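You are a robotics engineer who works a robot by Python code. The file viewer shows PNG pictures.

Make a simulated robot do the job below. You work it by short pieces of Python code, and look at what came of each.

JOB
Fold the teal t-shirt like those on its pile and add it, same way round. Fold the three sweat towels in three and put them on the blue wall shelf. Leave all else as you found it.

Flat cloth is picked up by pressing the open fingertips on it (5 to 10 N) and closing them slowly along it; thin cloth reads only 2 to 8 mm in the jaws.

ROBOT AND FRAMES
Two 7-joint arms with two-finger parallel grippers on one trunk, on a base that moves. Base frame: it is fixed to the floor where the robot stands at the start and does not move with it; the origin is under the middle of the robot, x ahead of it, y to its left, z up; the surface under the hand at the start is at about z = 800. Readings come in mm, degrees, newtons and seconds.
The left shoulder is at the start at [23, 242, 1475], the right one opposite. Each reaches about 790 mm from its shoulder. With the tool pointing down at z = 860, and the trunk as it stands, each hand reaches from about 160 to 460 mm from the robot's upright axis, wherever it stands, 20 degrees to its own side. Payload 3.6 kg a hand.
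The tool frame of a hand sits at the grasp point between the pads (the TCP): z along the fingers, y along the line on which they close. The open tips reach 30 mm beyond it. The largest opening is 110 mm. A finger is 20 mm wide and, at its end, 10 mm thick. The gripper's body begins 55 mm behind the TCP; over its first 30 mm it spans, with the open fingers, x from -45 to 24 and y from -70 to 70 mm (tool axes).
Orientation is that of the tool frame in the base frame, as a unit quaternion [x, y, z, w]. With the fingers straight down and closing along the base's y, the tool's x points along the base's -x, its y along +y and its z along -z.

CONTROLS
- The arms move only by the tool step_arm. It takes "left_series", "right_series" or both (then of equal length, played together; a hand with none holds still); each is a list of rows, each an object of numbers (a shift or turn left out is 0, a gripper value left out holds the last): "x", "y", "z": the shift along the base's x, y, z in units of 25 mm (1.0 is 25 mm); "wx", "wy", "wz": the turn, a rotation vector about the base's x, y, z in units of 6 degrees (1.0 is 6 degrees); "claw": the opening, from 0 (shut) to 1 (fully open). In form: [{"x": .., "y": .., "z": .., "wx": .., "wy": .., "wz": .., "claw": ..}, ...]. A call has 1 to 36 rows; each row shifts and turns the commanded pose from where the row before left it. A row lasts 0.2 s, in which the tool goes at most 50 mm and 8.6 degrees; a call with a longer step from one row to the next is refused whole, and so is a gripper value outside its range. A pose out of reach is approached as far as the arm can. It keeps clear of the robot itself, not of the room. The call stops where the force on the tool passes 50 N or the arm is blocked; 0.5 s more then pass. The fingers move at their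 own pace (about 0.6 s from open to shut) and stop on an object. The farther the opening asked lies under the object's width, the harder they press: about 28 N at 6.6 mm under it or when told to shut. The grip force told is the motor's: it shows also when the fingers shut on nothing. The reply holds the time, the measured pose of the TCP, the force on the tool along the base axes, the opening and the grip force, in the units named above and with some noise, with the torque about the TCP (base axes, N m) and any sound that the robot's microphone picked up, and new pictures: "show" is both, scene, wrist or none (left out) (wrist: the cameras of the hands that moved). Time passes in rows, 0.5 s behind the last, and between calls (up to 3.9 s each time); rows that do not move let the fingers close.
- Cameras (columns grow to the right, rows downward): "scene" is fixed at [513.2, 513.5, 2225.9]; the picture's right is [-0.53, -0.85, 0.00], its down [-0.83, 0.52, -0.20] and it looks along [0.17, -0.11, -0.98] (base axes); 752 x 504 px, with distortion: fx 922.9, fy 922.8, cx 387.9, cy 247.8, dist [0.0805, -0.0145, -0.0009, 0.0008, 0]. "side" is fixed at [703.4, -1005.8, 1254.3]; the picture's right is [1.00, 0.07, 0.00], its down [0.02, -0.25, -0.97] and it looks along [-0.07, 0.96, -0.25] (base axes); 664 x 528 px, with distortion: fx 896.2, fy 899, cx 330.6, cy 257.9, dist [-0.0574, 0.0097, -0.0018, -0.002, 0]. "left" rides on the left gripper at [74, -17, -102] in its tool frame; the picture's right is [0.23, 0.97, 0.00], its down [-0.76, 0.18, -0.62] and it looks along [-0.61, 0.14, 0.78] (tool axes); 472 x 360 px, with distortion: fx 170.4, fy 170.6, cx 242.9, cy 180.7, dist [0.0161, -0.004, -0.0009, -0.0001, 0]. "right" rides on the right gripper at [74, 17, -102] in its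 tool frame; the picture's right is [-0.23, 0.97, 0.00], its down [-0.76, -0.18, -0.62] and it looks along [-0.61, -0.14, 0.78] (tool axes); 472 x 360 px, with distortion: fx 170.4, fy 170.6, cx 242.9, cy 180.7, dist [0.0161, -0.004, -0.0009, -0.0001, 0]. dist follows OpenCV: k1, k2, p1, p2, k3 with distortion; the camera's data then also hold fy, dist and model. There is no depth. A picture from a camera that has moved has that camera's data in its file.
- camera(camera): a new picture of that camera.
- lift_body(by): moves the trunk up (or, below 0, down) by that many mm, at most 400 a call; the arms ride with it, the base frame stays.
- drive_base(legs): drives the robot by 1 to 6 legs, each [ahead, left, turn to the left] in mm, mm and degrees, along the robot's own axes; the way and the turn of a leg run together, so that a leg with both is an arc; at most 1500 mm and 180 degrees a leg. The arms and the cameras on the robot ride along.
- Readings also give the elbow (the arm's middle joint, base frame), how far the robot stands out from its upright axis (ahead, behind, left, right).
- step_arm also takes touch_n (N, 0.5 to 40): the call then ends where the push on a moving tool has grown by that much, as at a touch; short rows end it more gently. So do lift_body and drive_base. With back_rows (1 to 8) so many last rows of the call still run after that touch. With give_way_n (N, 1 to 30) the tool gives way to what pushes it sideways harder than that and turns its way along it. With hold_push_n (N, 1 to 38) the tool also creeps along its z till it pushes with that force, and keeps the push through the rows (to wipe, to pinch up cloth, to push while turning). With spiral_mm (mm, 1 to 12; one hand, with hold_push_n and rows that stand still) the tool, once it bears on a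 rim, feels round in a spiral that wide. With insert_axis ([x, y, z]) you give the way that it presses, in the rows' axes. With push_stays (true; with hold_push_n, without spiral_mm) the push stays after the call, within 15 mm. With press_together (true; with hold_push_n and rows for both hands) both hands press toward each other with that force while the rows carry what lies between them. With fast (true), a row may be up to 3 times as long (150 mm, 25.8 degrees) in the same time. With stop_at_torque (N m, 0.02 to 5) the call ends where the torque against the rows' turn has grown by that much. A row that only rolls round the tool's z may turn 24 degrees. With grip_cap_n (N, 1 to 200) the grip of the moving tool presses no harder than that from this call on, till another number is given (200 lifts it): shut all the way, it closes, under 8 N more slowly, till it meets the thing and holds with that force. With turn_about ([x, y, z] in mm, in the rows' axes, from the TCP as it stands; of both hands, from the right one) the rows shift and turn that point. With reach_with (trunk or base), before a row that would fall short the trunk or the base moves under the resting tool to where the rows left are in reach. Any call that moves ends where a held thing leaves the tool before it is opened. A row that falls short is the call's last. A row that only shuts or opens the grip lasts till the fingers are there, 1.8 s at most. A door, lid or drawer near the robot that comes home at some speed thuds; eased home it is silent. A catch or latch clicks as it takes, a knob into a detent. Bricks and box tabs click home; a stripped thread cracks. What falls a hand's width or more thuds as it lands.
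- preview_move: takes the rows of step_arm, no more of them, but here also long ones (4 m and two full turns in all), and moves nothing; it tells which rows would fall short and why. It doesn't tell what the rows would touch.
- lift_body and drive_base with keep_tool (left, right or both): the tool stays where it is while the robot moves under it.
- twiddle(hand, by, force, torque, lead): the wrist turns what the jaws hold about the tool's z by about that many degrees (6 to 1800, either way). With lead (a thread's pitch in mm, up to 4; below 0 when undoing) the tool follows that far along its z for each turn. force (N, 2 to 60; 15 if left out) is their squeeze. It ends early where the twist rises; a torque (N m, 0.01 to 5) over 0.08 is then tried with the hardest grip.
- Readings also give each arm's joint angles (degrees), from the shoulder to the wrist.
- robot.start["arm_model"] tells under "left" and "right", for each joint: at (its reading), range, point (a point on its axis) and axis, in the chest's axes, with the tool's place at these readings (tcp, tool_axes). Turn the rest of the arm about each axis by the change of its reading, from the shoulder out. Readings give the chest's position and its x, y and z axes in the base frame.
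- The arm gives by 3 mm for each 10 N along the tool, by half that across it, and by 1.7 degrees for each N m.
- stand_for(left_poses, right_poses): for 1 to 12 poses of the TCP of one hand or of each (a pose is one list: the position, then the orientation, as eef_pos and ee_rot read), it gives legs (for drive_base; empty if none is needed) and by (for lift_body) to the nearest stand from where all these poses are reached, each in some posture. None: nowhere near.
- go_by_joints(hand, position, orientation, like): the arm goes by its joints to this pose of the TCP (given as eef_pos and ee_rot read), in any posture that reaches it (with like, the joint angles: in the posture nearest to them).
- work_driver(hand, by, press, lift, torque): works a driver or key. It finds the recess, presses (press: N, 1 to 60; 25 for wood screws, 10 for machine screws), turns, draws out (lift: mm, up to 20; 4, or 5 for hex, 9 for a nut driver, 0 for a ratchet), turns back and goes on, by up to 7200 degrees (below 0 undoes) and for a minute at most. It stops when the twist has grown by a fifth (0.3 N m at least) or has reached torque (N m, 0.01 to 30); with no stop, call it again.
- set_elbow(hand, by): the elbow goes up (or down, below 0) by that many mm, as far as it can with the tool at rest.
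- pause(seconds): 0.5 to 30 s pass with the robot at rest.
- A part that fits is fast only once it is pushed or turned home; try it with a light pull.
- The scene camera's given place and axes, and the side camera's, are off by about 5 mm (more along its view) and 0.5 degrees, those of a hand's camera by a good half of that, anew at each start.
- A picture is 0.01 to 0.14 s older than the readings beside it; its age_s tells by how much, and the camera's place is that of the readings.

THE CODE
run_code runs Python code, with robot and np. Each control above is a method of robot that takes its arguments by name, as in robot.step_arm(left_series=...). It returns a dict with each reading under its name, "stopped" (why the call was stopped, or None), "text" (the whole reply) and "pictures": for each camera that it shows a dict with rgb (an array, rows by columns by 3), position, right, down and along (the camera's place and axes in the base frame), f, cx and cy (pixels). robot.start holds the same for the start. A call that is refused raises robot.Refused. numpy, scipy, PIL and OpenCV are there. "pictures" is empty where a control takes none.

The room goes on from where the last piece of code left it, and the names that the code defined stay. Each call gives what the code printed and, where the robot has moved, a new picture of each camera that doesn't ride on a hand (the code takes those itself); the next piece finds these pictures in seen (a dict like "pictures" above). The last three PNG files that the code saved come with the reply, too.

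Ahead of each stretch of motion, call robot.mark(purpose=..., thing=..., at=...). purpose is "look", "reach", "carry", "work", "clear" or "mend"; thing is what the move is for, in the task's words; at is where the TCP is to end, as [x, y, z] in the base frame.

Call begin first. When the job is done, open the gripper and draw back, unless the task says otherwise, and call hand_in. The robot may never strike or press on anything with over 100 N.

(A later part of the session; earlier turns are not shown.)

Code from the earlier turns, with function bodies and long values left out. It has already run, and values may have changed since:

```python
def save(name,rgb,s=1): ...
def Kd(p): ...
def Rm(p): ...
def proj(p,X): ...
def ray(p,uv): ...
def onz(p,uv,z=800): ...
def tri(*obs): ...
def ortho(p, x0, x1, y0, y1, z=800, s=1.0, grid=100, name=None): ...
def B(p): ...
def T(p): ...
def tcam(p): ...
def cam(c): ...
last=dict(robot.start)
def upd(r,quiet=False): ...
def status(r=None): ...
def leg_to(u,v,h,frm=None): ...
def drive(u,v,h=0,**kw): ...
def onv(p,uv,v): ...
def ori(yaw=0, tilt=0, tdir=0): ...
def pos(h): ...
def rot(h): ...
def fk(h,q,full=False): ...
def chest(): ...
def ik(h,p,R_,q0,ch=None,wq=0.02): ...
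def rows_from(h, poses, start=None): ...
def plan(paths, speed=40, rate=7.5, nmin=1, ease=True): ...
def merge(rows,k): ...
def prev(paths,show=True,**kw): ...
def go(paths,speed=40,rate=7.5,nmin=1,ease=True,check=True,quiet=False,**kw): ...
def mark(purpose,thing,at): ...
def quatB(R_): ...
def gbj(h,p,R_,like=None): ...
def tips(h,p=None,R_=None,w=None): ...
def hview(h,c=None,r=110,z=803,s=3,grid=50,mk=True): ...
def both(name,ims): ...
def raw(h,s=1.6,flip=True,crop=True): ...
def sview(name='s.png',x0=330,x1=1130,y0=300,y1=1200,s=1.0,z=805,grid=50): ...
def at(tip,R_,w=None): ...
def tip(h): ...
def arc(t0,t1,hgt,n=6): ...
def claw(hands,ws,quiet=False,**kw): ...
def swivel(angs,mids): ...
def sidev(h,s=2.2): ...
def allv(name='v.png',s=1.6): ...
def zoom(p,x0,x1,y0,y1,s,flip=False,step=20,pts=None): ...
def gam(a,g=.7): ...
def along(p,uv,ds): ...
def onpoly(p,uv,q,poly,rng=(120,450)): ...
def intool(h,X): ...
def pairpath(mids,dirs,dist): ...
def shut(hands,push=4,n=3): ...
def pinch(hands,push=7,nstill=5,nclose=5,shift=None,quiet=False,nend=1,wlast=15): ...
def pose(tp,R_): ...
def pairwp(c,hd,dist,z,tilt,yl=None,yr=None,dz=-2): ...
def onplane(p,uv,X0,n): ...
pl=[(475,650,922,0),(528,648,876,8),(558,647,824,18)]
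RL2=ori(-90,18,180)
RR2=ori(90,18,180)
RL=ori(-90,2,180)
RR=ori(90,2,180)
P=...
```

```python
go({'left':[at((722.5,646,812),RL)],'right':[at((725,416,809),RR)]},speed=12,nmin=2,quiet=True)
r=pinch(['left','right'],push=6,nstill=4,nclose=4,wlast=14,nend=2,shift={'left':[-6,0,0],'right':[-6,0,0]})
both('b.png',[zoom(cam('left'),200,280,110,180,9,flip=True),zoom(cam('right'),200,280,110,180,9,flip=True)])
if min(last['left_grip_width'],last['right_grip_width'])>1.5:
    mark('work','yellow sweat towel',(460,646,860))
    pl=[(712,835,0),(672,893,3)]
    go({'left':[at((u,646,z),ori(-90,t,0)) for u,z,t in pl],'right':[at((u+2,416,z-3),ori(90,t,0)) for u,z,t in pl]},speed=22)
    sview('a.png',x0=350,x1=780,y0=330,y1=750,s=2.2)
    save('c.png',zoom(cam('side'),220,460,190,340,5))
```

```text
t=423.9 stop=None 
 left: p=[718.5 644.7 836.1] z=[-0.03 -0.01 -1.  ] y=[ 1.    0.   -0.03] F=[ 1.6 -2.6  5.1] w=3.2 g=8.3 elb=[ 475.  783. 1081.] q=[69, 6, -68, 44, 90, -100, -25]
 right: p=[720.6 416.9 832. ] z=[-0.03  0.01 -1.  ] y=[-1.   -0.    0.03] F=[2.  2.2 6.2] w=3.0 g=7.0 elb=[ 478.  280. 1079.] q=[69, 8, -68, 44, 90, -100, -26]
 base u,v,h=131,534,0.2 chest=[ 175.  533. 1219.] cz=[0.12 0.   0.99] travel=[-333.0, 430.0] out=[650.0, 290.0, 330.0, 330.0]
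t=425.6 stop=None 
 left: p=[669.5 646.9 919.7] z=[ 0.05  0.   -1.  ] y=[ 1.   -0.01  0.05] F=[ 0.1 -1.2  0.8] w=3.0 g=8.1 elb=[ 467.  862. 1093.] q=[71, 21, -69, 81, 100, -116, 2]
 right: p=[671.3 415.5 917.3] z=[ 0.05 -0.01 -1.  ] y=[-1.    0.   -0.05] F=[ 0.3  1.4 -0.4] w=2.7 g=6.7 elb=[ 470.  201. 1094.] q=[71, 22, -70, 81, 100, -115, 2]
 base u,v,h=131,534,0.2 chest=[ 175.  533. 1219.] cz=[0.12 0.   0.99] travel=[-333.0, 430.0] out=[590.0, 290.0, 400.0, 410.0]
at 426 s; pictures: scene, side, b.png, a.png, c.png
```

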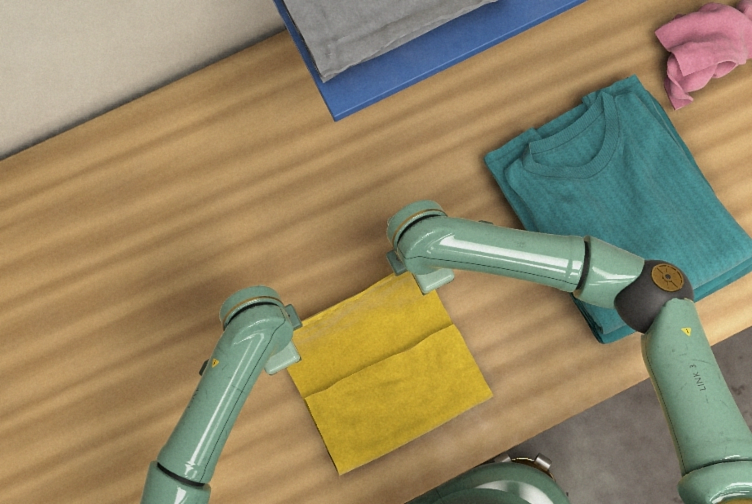

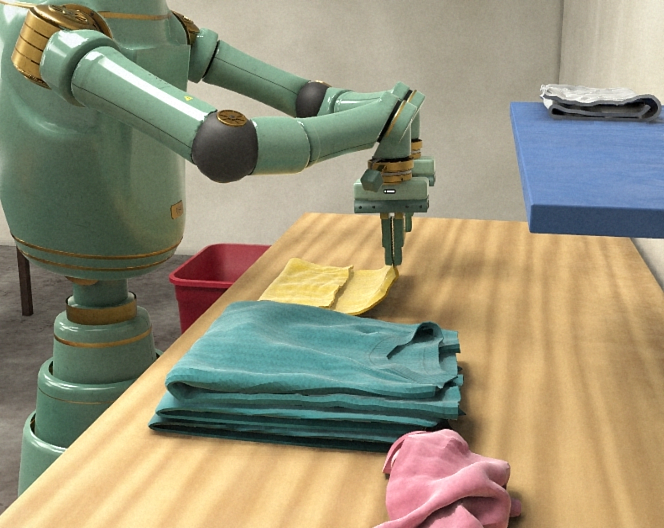

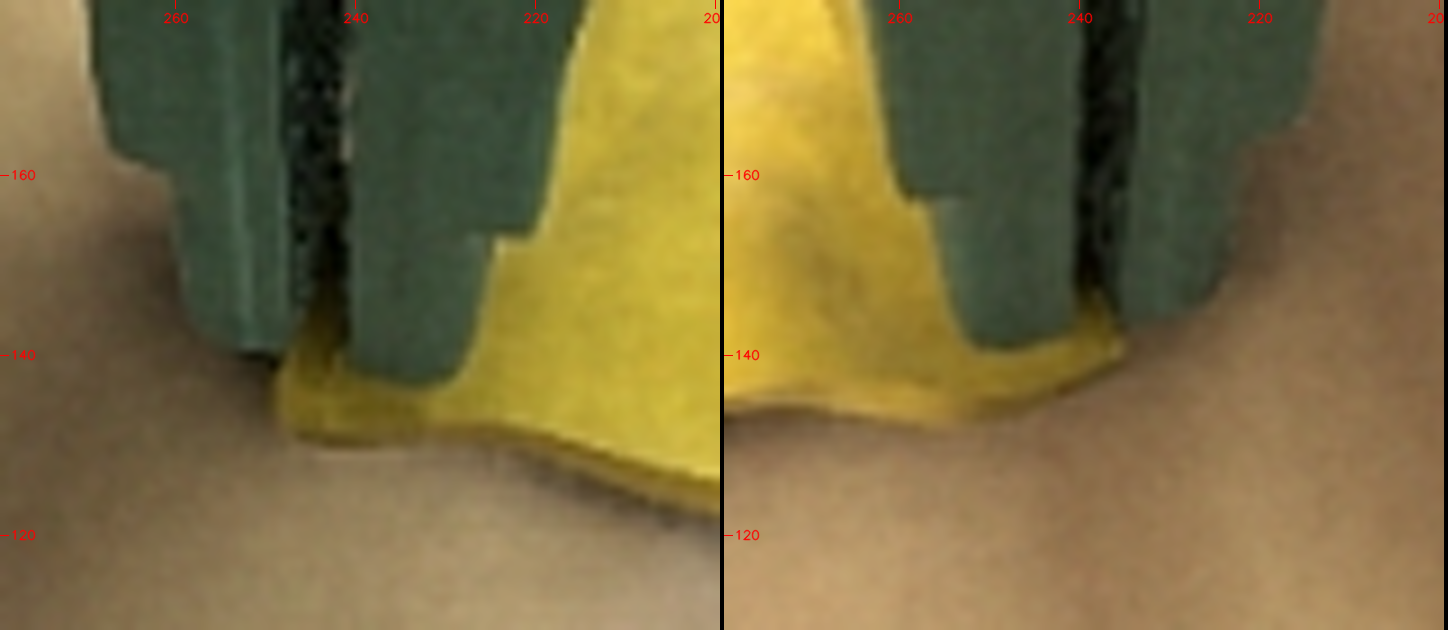

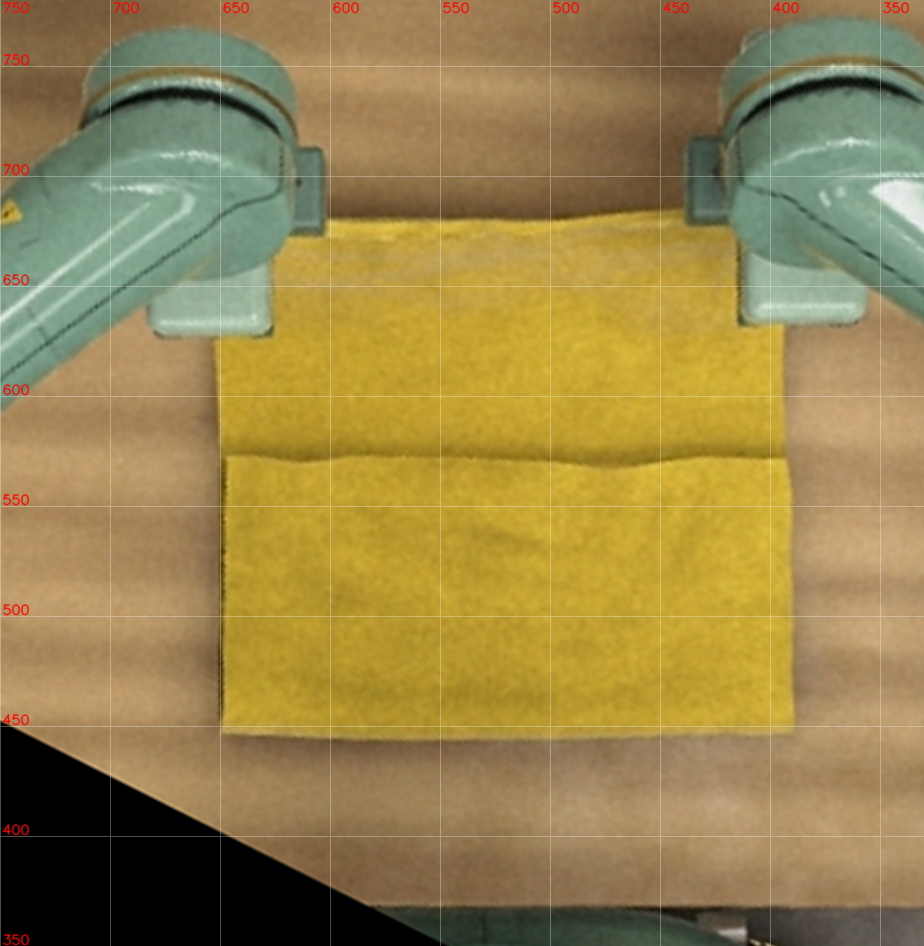

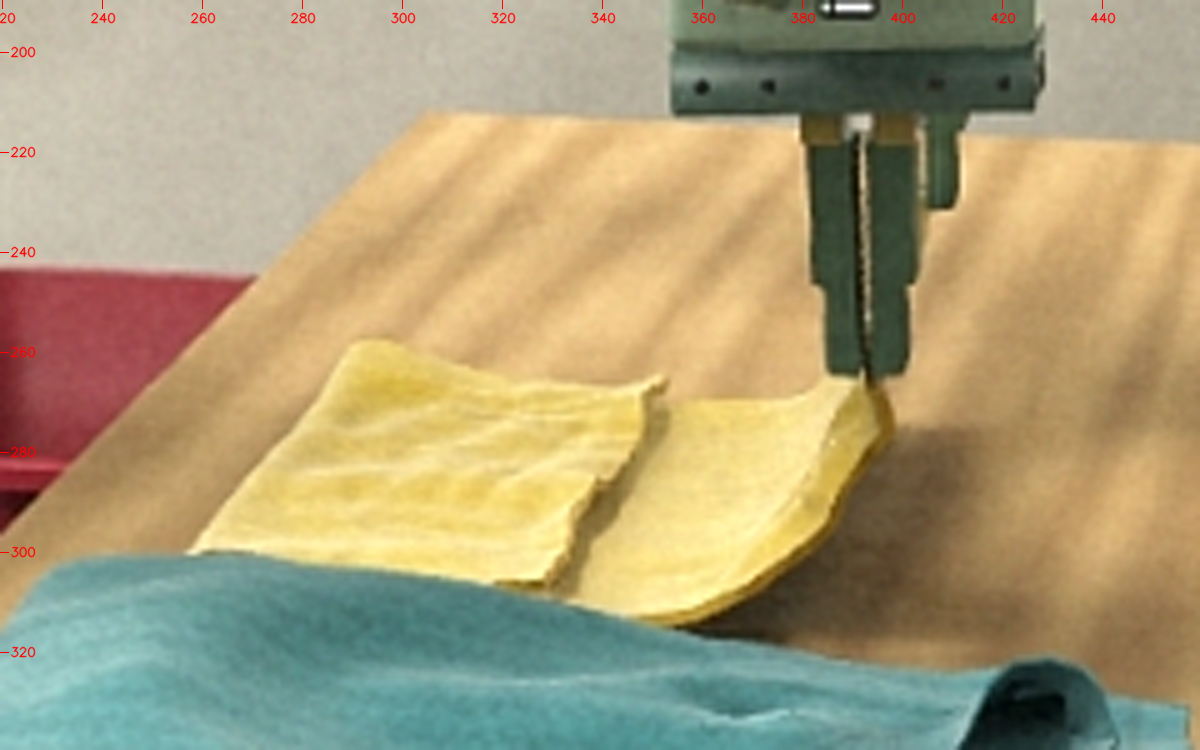

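```python
pl=[(595,922,7),(520,898,11),(467,832,13)]
go({'left':[at((u,646,z),ori(-90,t,0)) for u,z,t in pl],'right':[at((u,416,z-3),ori(90,t,0)) for u,z,t in pl]},speed=24)
sview('a.png',x0=350,x1=700,y0=330,y1=750,s=2.2)
both('b.png',[sidev('left',3)[200:1100],sidev('right',3)[300:1200]])
save('c.png',zoom(cam('side'),200,400,220,330,6))
```

```text
t=428.4 stop=None 
 left: p=[460.5 646.8 862.2] z=[ 0.22  0.   -0.98] y=[0.98 0.01 0.22] F=[ 0.5 -0.8  0.9] w=3.0 g=8.4 elb=[ 397.  935. 1042.] q=[56, 36, -86, 129, 78, -116, 38]
 right: p=[460.  415.7 858.6] z=[ 0.22 -0.   -0.98] y=[-0.98  0.   -0.22] F=[ 0.1  0.1 -0.2] w=2.7 g=6.2 elb=[ 398.  127. 1042.] q=[55, 37, -86, 130, 76, -116, 38]
 base u,v,h=131,534,0.2 chest=[ 175.  533. 1220.] cz=[0.12 0.   0.99] travel=[-333.0, 430.0] out=[370.0, 290.0, 460.0, 470.0]
at 428 s; pictures: scene, side, a.png, b.png, c.png
```

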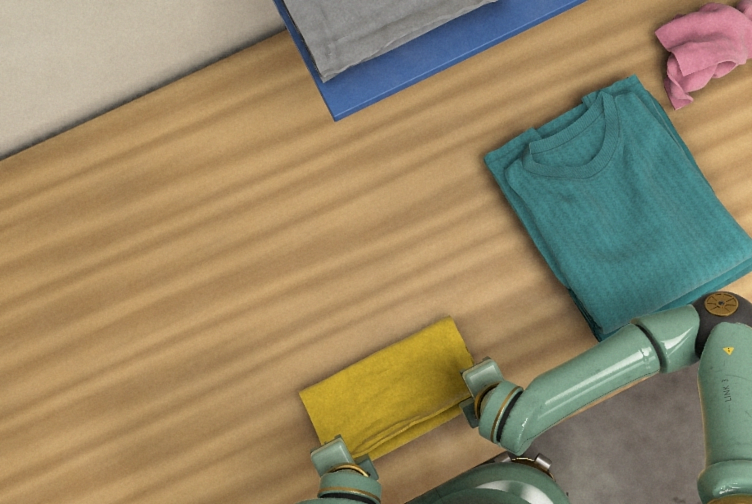

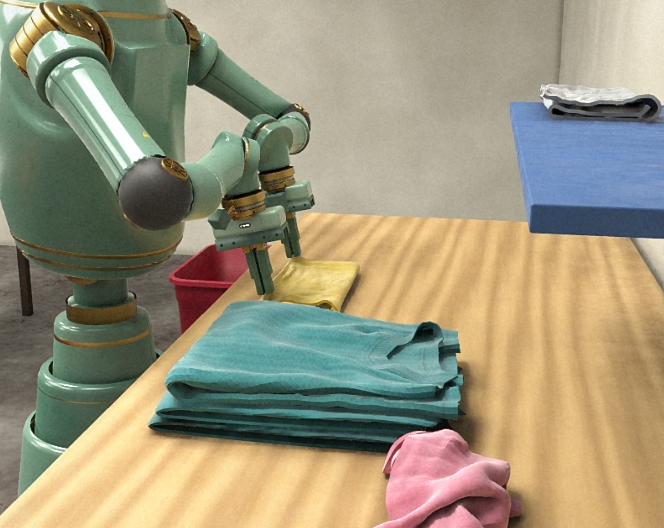

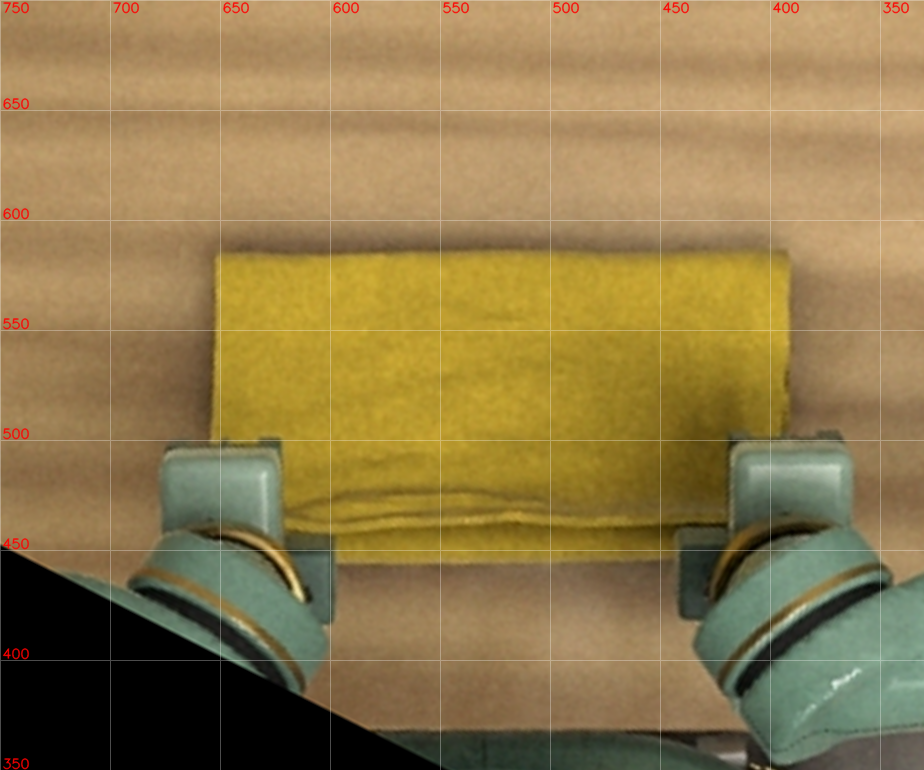

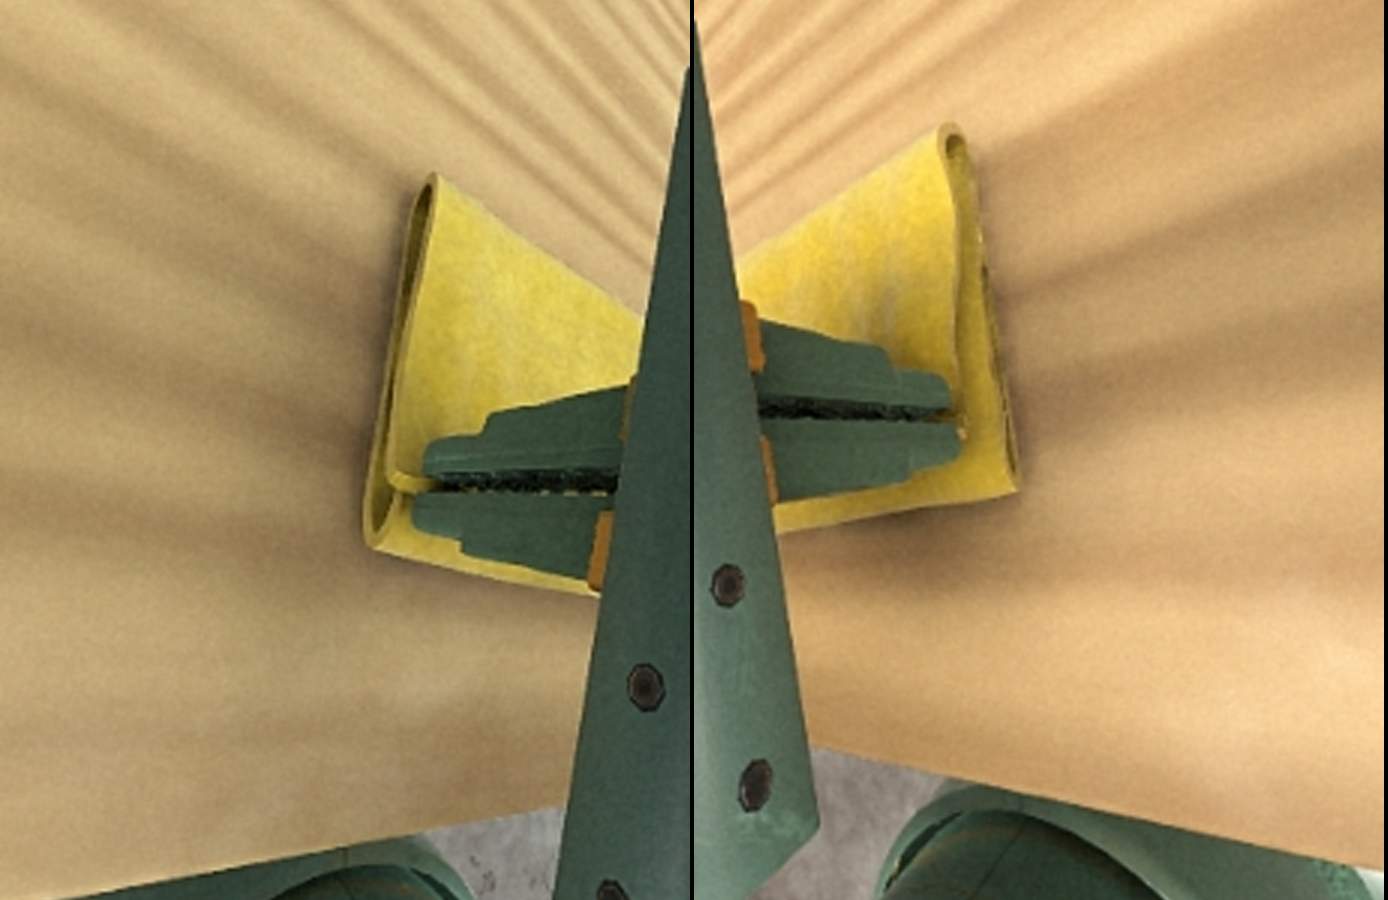

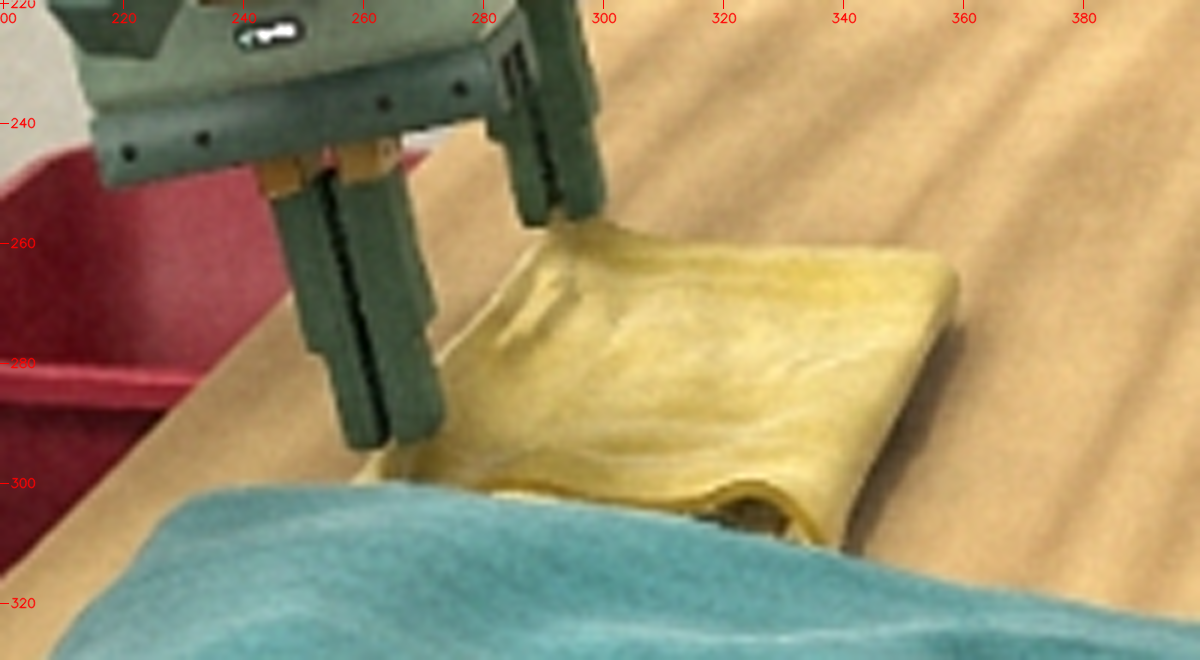

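```python
mark('reach','folded yellow sweat towel',(461,641,842))
RL=ori(-90,0,0); RR=ori(90,0,0)
go({'left':[at((463,645,830),ori(-90,9,0),18),at((461,641,829),RL,45)],'right':[at((463,417,827),ori(90,9,0),18),at((461,420,826),RR,45)]},speed=10,rate=4,nmin=5)
sview('a.png',x0=350,x1=700,y0=330,y1=750,s=2.2)
both('b.png',[sidev('left',3)[200:1000],sidev('right',3)[300:1100]])
both('c.png',[hview('left',c=(490,630),r=90,s=4,z=812),hview('right',c=(490,420),r=90,s=4,z=812)])
```

```text
t=429.8 stop=None 
 left: p=[461.  640.5 859.1] z=[ 0.01 -0.01 -1.  ] y=[ 1.   -0.    0.01] F=[0.2 0.2 0.4] w=45.1 g=0.0 elb=[ 409.  926. 1049.] q=[59, 34, -83, 122, 92, -114, 32]
 right: p=[461.  420.6 856.4] z=[ 0.  0. -1.] y=[-1. -0. -0.] F=[ 0.2 -0.2  0.2] w=44.8 g=0.1 elb=[ 410.  136. 1051.] q=[58, 36, -84, 123, 92, -113, 32]
 base u,v,h=131,534,0.2 chest=[ 175.  533. 1220.] cz=[0.12 0.   0.99] travel=[-333.0, 430.0] out=[390.0, 290.0, 460.0, 460.0]
at 430 s; pictures: scene, side, a.png, b.png, c.png
```

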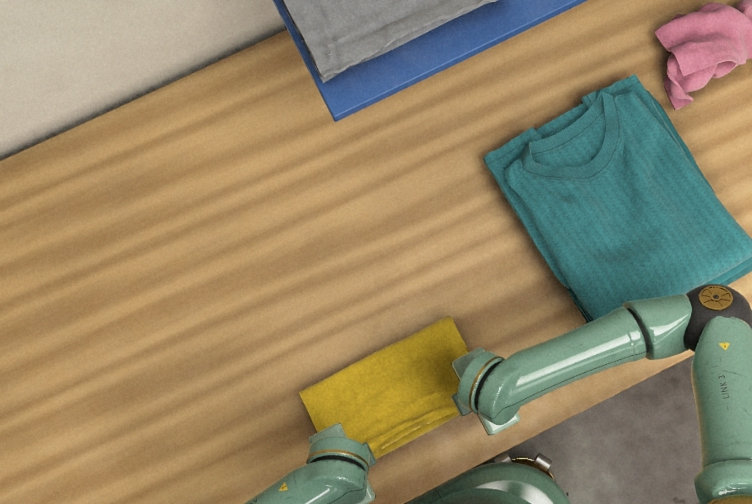

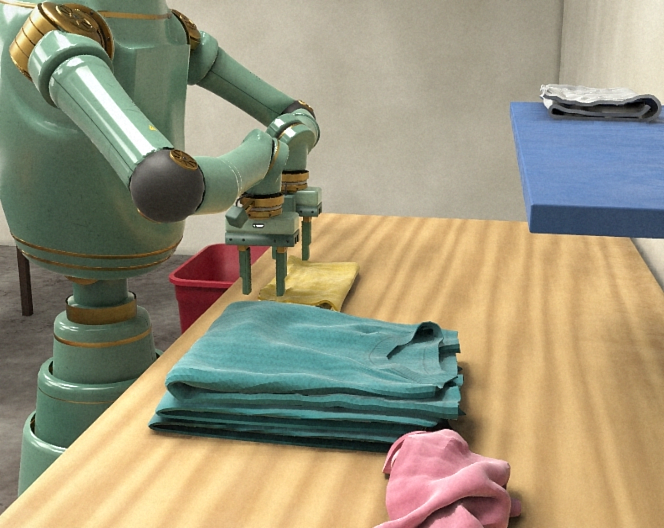

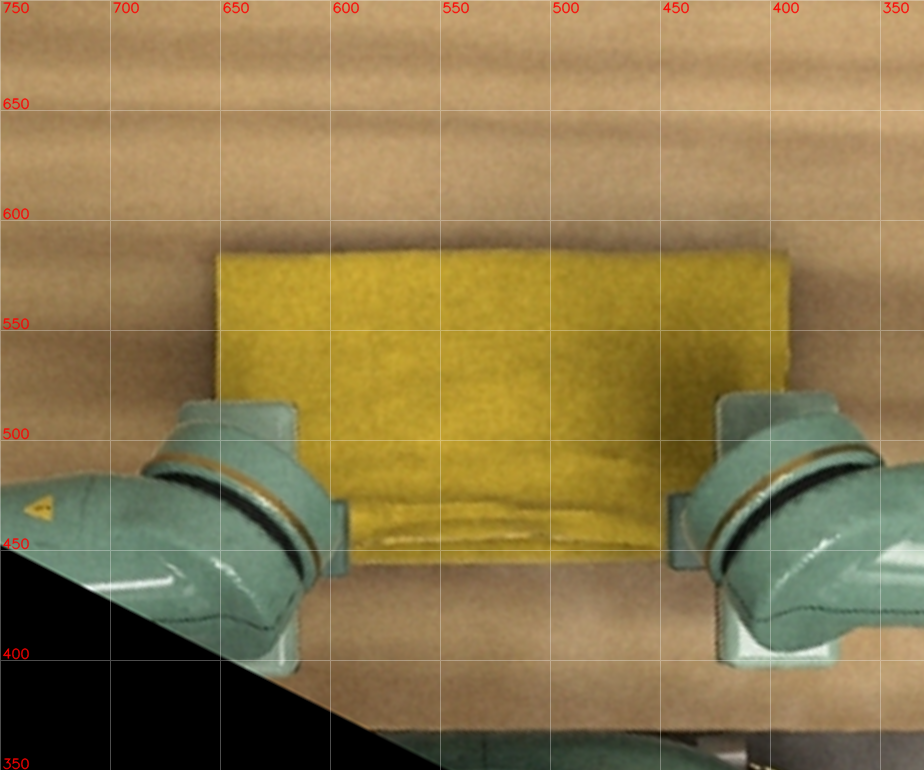

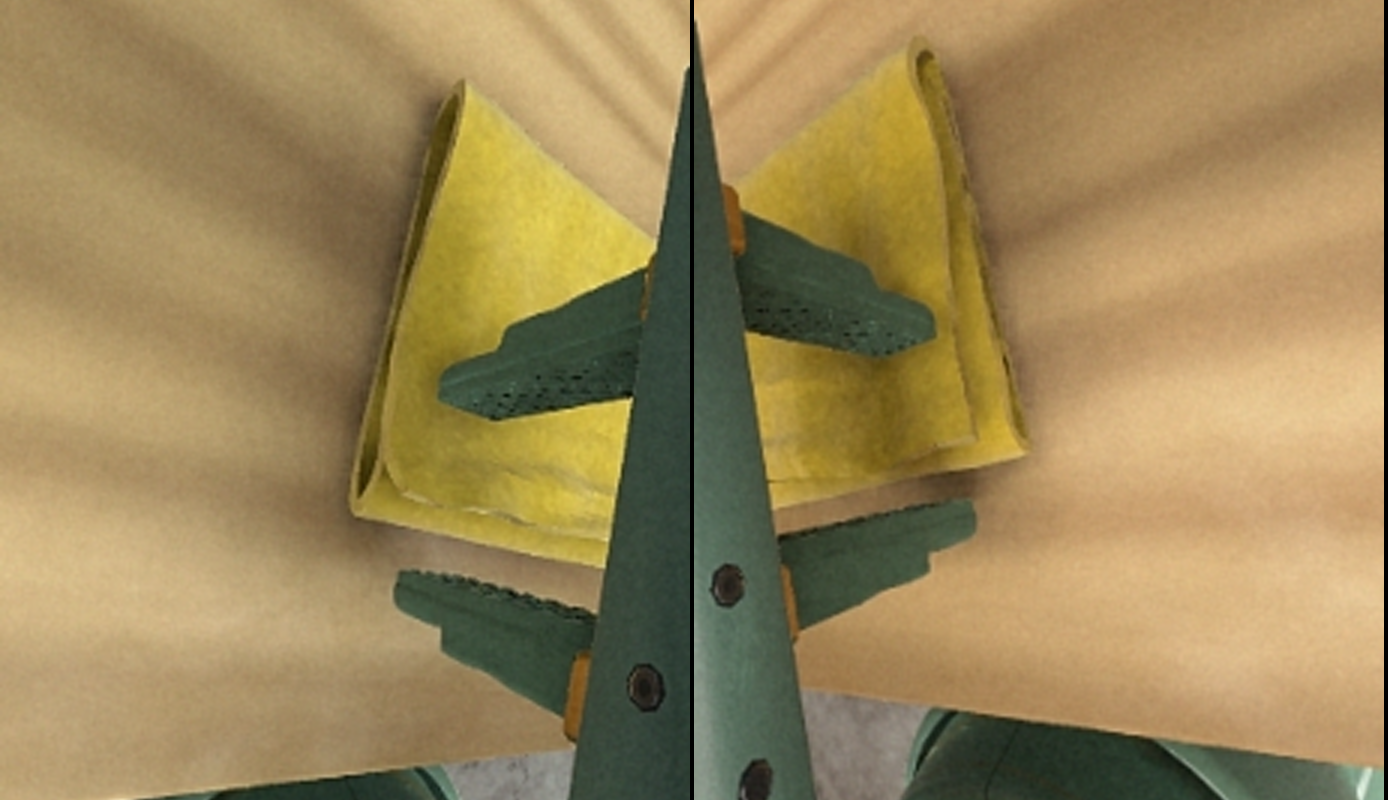

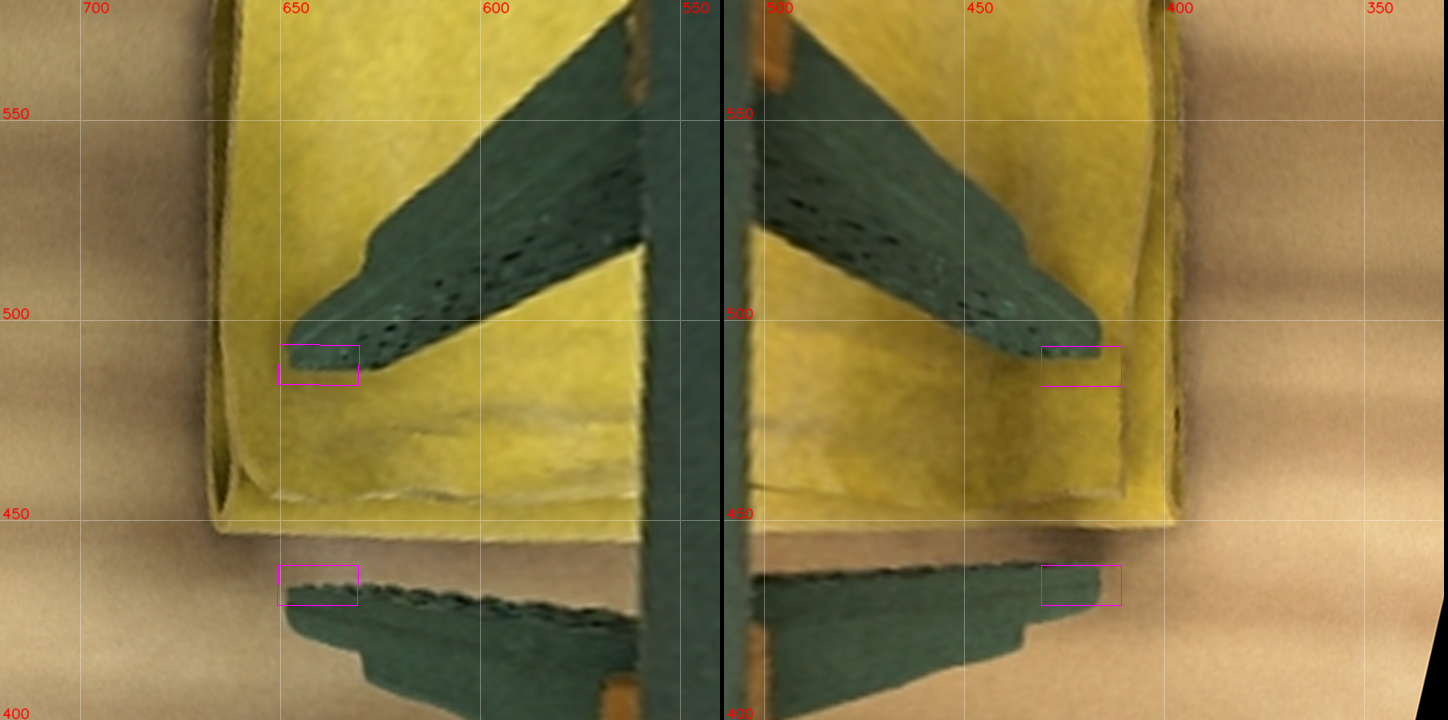

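```python
RL=ori(-90,5,0); RR=ori(90,5,0)
go({'left':[at((462,641,815),RL)],'right':[at((463,423,812),RR)]},speed=10,quiet=True)
r=pinch(['left','right'],push=5.5,nstill=4,nclose=5,nend=2)
both('a.png',[zoom(cam('left'),180,280,90,170,7,flip=True),zoom(cam('right'),200,300,90,170,7,flip=True)])
if min(last['left_grip_width'],last['right_grip_width'])>4.5:
    mark('carry','folded yellow sweat towel',(875,165,1185))
    P={'left':[at((464,641,835),RL),at((490,641,900),ori(-90,10,0)),at((540,641,975),ori(-90,20,0))],'right':[at((464,423,833),RR),at((490,423,898),ori(90,10,0)),at((540,423,973),ori(90,20,0))]}
    go(P,speed=22)
    both('b.png',[raw('left',2.5),raw('right',2.5)])
    save('c.png',zoom(cam('side'),220,420,130,330,5))
```

```text
t=444.0 stop=None 
 left: p=[459.7 640.3 839.2] z=[ 0.09  0.   -1.  ] y=[ 1.   -0.    0.09] F=[0.1 0.6 6.1] w=8.6 g=8.9 elb=[ 399.  925. 1036.] q=[55, 34, -85, 122, 82, -112, 32]
 right: p=[461.4 423.1 838.2] z=[ 0.09  0.   -1.  ] y=[-1.    0.   -0.09] F=[ 0.4 -0.8  5.1] w=7.8 g=11.5 elb=[ 400.  137. 1037.] q=[55, 35, -85, 123, 82, -112, 32]
 base u,v,h=131,534,0.2 chest=[ 174.  533. 1220.] cz=[0.12 0.   0.99] travel=[-333.0, 430.0] out=[380.0, 290.0, 450.0, 460.0]
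t=446.5 stop=None 
 left: p=[ 530.6  641.8 1002.1] z=[ 0.33  0.   -0.94] y=[0.94 0.   0.33] F=[-0.1 -0.   0.4] w=8.4 g=8.4 elb=[ 455.  928. 1139.] q=[79, 34, -80, 130, 103, -125, 44]
 right: p=[529.5 422.6 999. ] z=[ 0.34  0.   -0.94] y=[-0.94  0.   -0.34] F=[-0.   0.3 -0.8] w=7.3 g=9.6 elb=[ 456.  135. 1136.] q=[78, 36, -79, 131, 102, -124, 44]
 base u,v,h=131,534,0.2 chest=[ 175.  533. 1219.] cz=[0.12 0.   0.99] travel=[-333.0, 430.0] out=[440.0, 290.0, 460.0, 460.0]
at 447 s; pictures: scene, side, a.png, c.png
```

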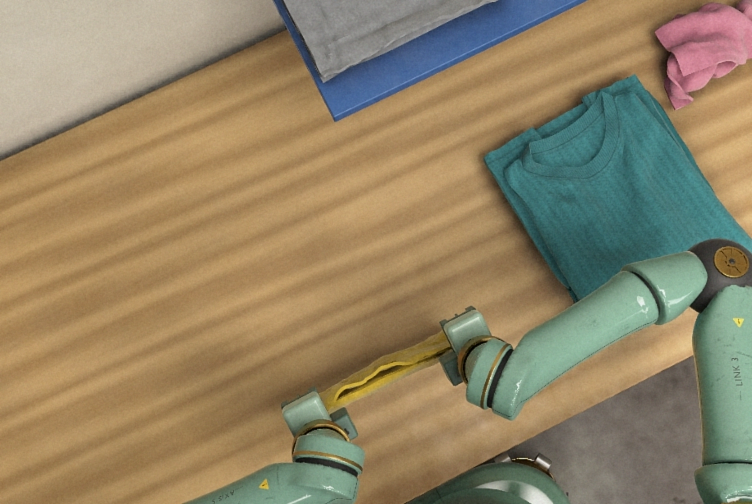

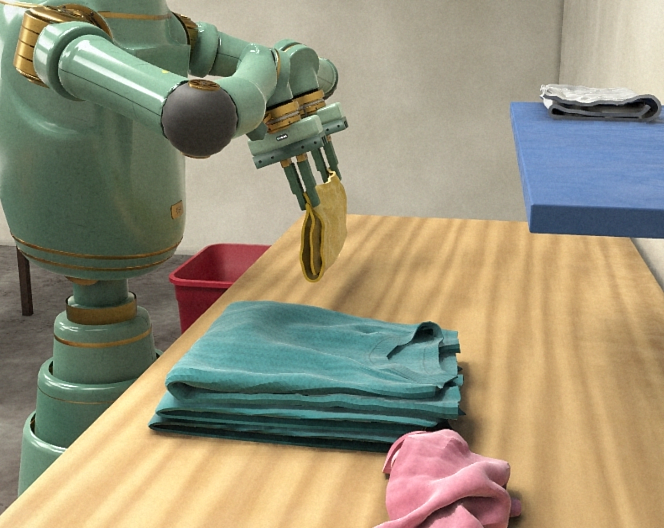

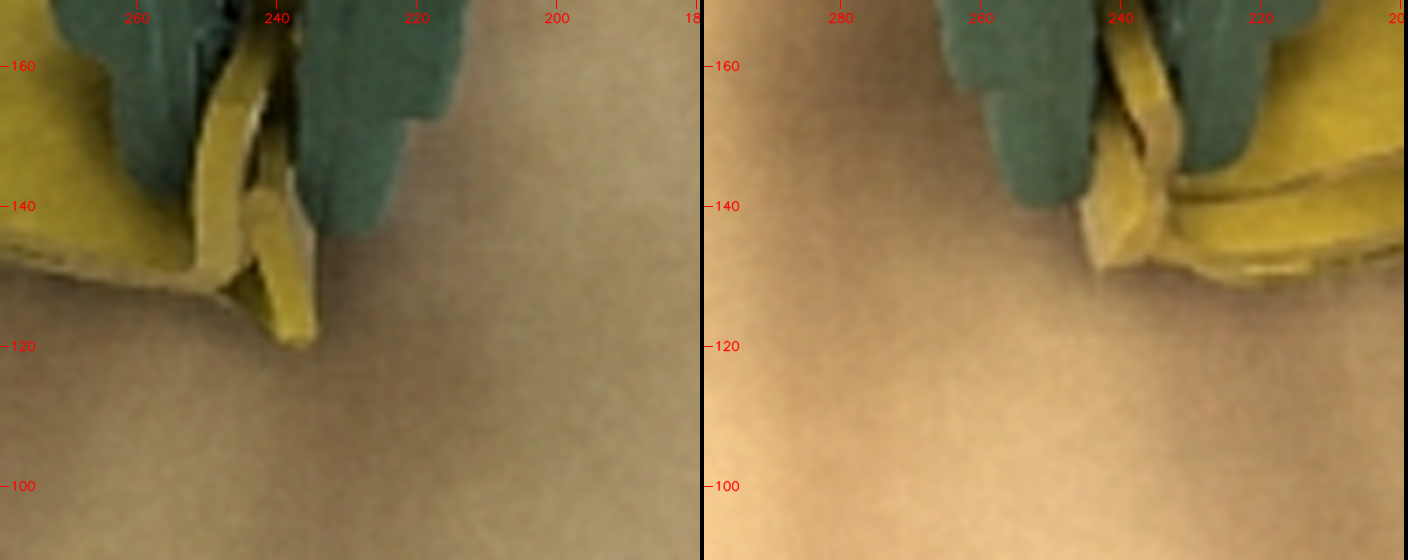

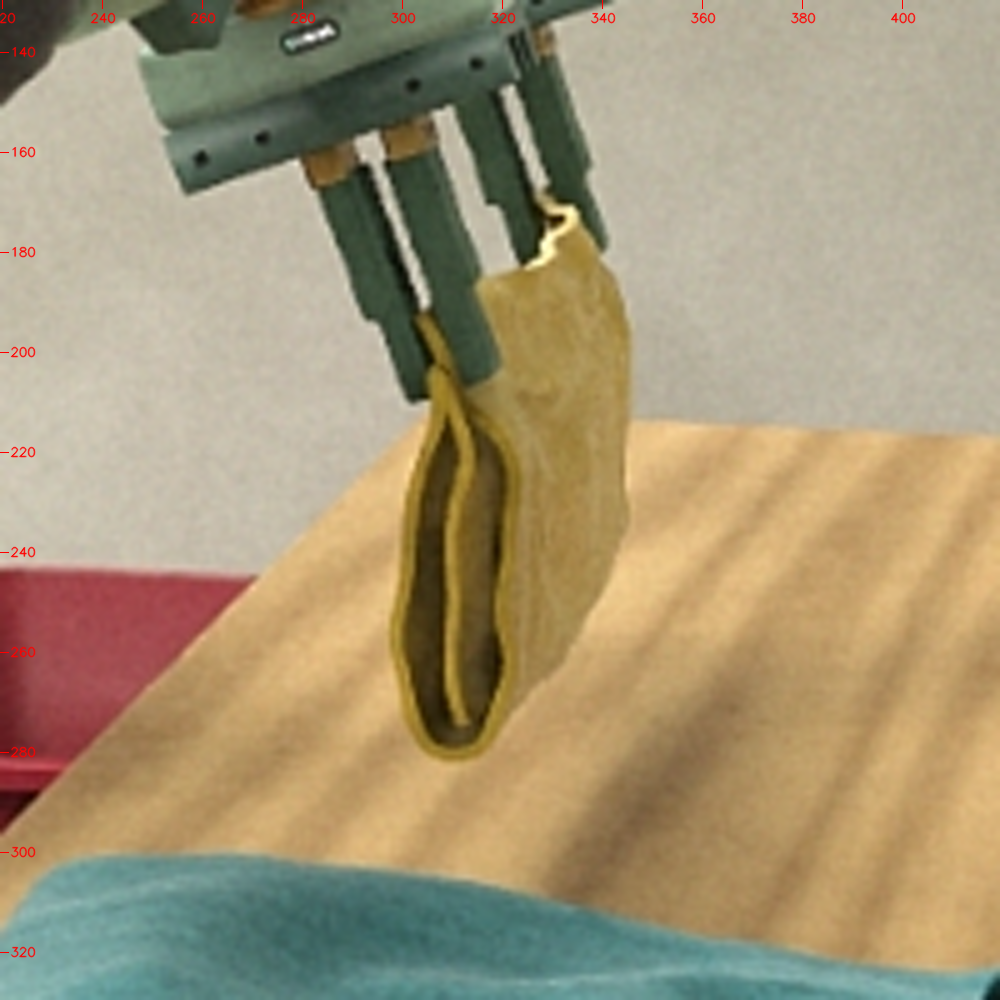

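```python
mark('carry','folded yellow sweat towel',(875,165,1185))
upd(robot.lift_body(by=110),True)
P={'left':[at((600,642,1200),ori(-90,40,0)),at((700,644,1308),ori(-90,60,0))],'right':[at((600,423,1198),ori(90,40,0)),at((700,425,1306),ori(90,60,0))]}
go(P,speed=40,quiet=True)
drive(200,50,0)
pl=[(900,1303,62),(1020,1285,65)]
go({'left':[at((u,164,z),ori(-90,t,0)) for u,z,t in pl],'right':[at((u,-55,z-1),ori(90,t,0)) for u,z,t in pl]},speed=35)
both('b.png',[raw('left',2.5),raw('right',2.5)])
both('a.png',[hview('left',c=(980,170),r=130,s=3,z=1145,mk=False),hview('right',c=(980,-60),r=130,s=3,z=1145,mk=False)])
save('c.png',zoom(cam('side'),460,664,0,180,5))
```

```text
t=454.9 stop=None 
 left: p=[ 744.4  164.4 1324.1] z=[ 0.86  0.   -0.5 ] y=[0.5  0.   0.86] F=[-1.2  0.3  0.2] w=8.1 g=7.7 elb=[ 506.  442. 1391.] q=[106, 33, -87, 114, 76, -102, 23]
 right: p=[ 745.1  -55.9 1322.1] z=[ 0.86  0.   -0.5 ] y=[-0.5  -0.   -0.86] F=[-0.3 -0.  -1.8] w=7.0 g=8.8 elb=[ 514. -337. 1389.] q=[105, 34, -87, 115, 76, -103, 24]
 base u,v,h=203,53,0.6 chest=[ 222.   51. 1330.] cz=[0.05 0.   1.  ] travel=[-443.0, 320.0] out=[580.0, 300.0, 450.0, 450.0]
t=457.9 stop=None 
 left: p=[ 993.6  163.4 1297.1] z=[ 0.91 -0.   -0.42] y=[0.42 0.   0.91] F=[-1.1  0.3  0.8] w=8.1 g=7.8 elb=[ 550.  262. 1351.] q=[96, -1, -84, 26, 60, -46, -35]
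 right: p=[ 992.5  -55.6 1297. ] z=[ 0.91  0.   -0.42] y=[-0.42 -0.   -0.91] F=[-0.3 -0.3 -2.1] w=7.0 g=9.5 elb=[ 555. -173. 1350.] q=[96, 2, -84, 31, 58, -49, -30]
 base u,v,h=203,53,0.6 chest=[ 222.   50. 1330.] cz=[0.05 0.   1.  ] travel=[-443.0, 320.0] out=[820.0, 300.0, 300.0, 300.0]
at 458 s; pictures: scene, side, a.png, c.png
```

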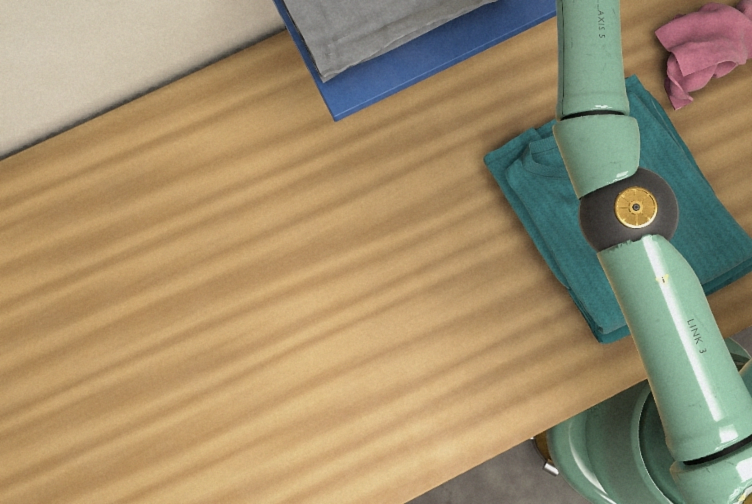

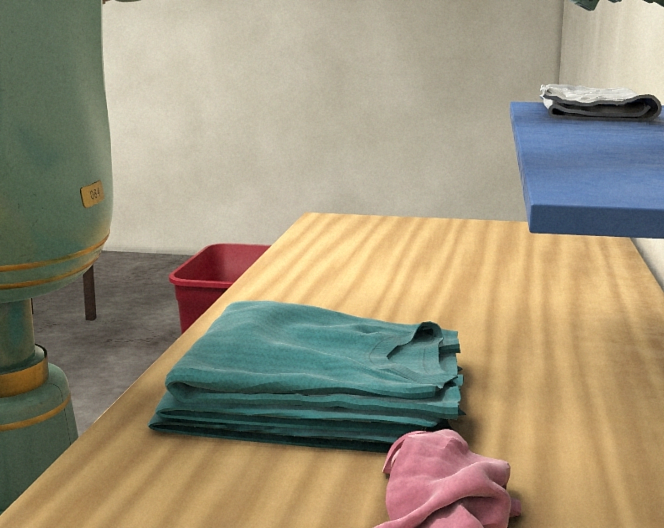

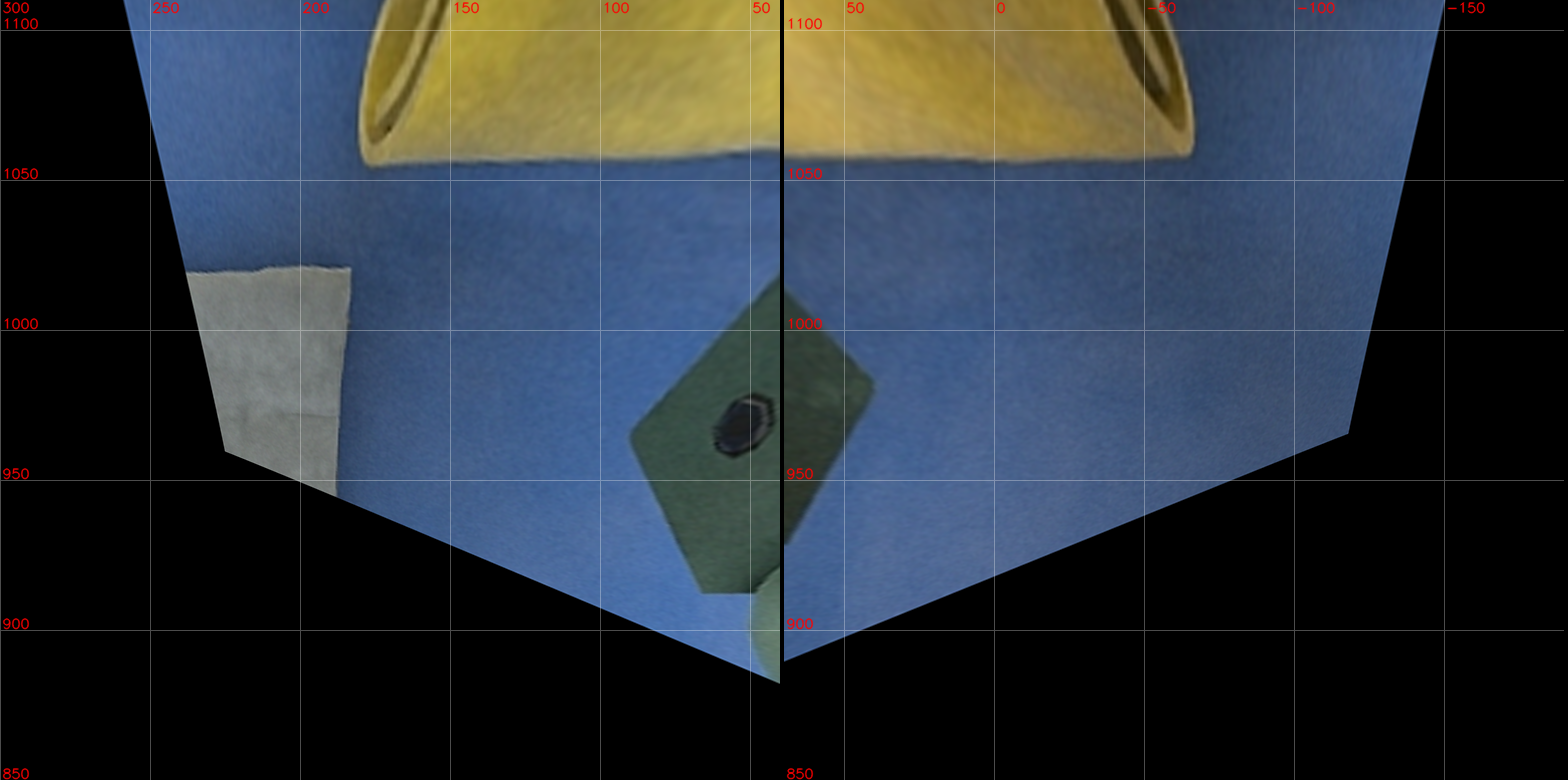

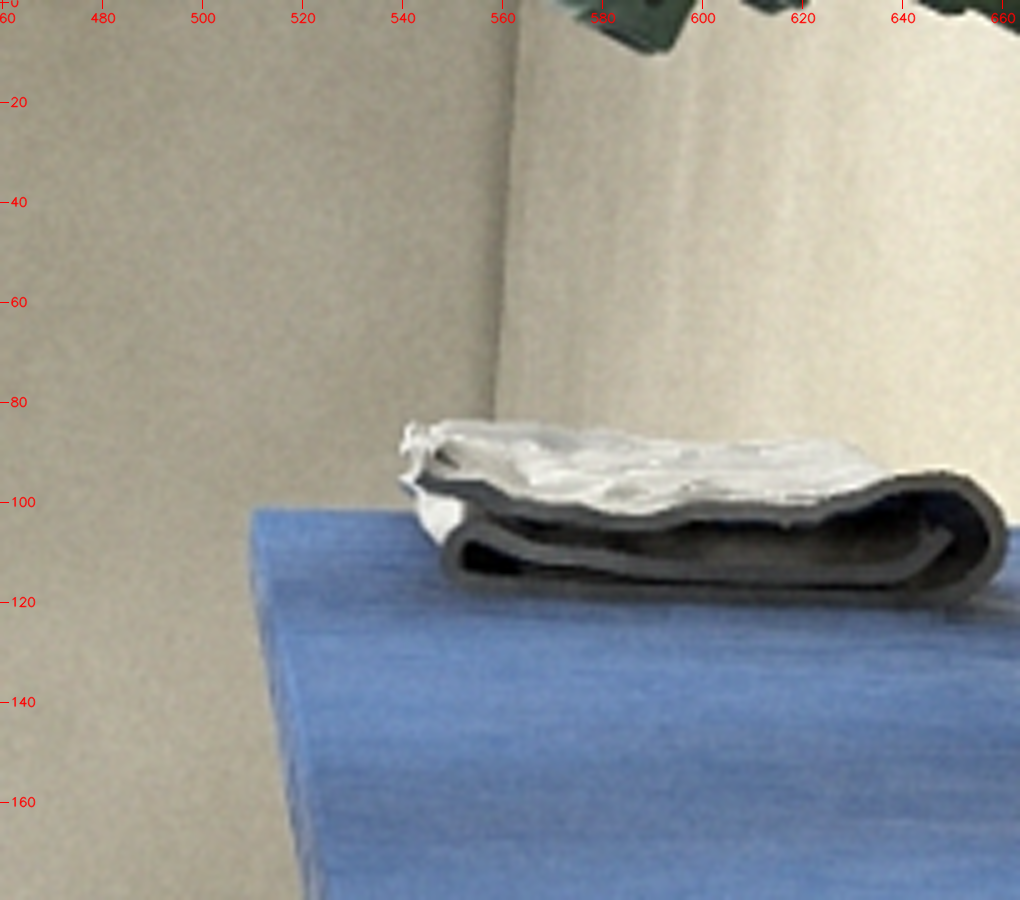

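```python
pl=[(1018,1261,64),(985,1246,60),(940,1212,55),(897,1163,50)]
go({'left':[at((u,165,z),ori(-90,t,0)) for u,z,t in pl],'right':[at((u,-54,z-1),ori(90,t,0)) for u,z,t in pl]},speed=18)
both('a.png',[hview('left',c=(950,150),r=110,s=3.5,z=1145,mk=False),hview('right',c=(950,-50),r=110,s=3.5,z=1145,mk=False)])
both('b.png',[raw('left',2.5),raw('right',2.5)])
save('c.png',zoom(cam('side'),460,664,40,180,6))
```

```text
t=460.7 stop=None 
 left: p=[ 874.3  164.7 1182.7] z=[ 0.77  0.   -0.64] y=[ 0.64 -0.    0.77] F=[-0.2  0.1  0.9] w=8.1 g=7.6 elb=[ 538.  383. 1313.] q=[90, 22, -90, 77, 63, -74, -2]
 right: p=[ 874.6  -55.  1180.7] z=[ 0.77 -0.   -0.64] y=[-0.64  0.01 -0.77] F=[-0.1  0.2 -1.2] w=7.0 g=8.5 elb=[ 545. -278. 1309.] q=[89, 22, -88, 78, 63, -76, -1]
 base u,v,h=203,53,0.6 chest=[ 222.   50. 1330.] cz=[0.05 0.   1.  ] travel=[-443.0, 320.0] out=[700.0, 300.0, 400.0, 400.0]
at 461 s; pictures: scene, side, a.png, c.png
```

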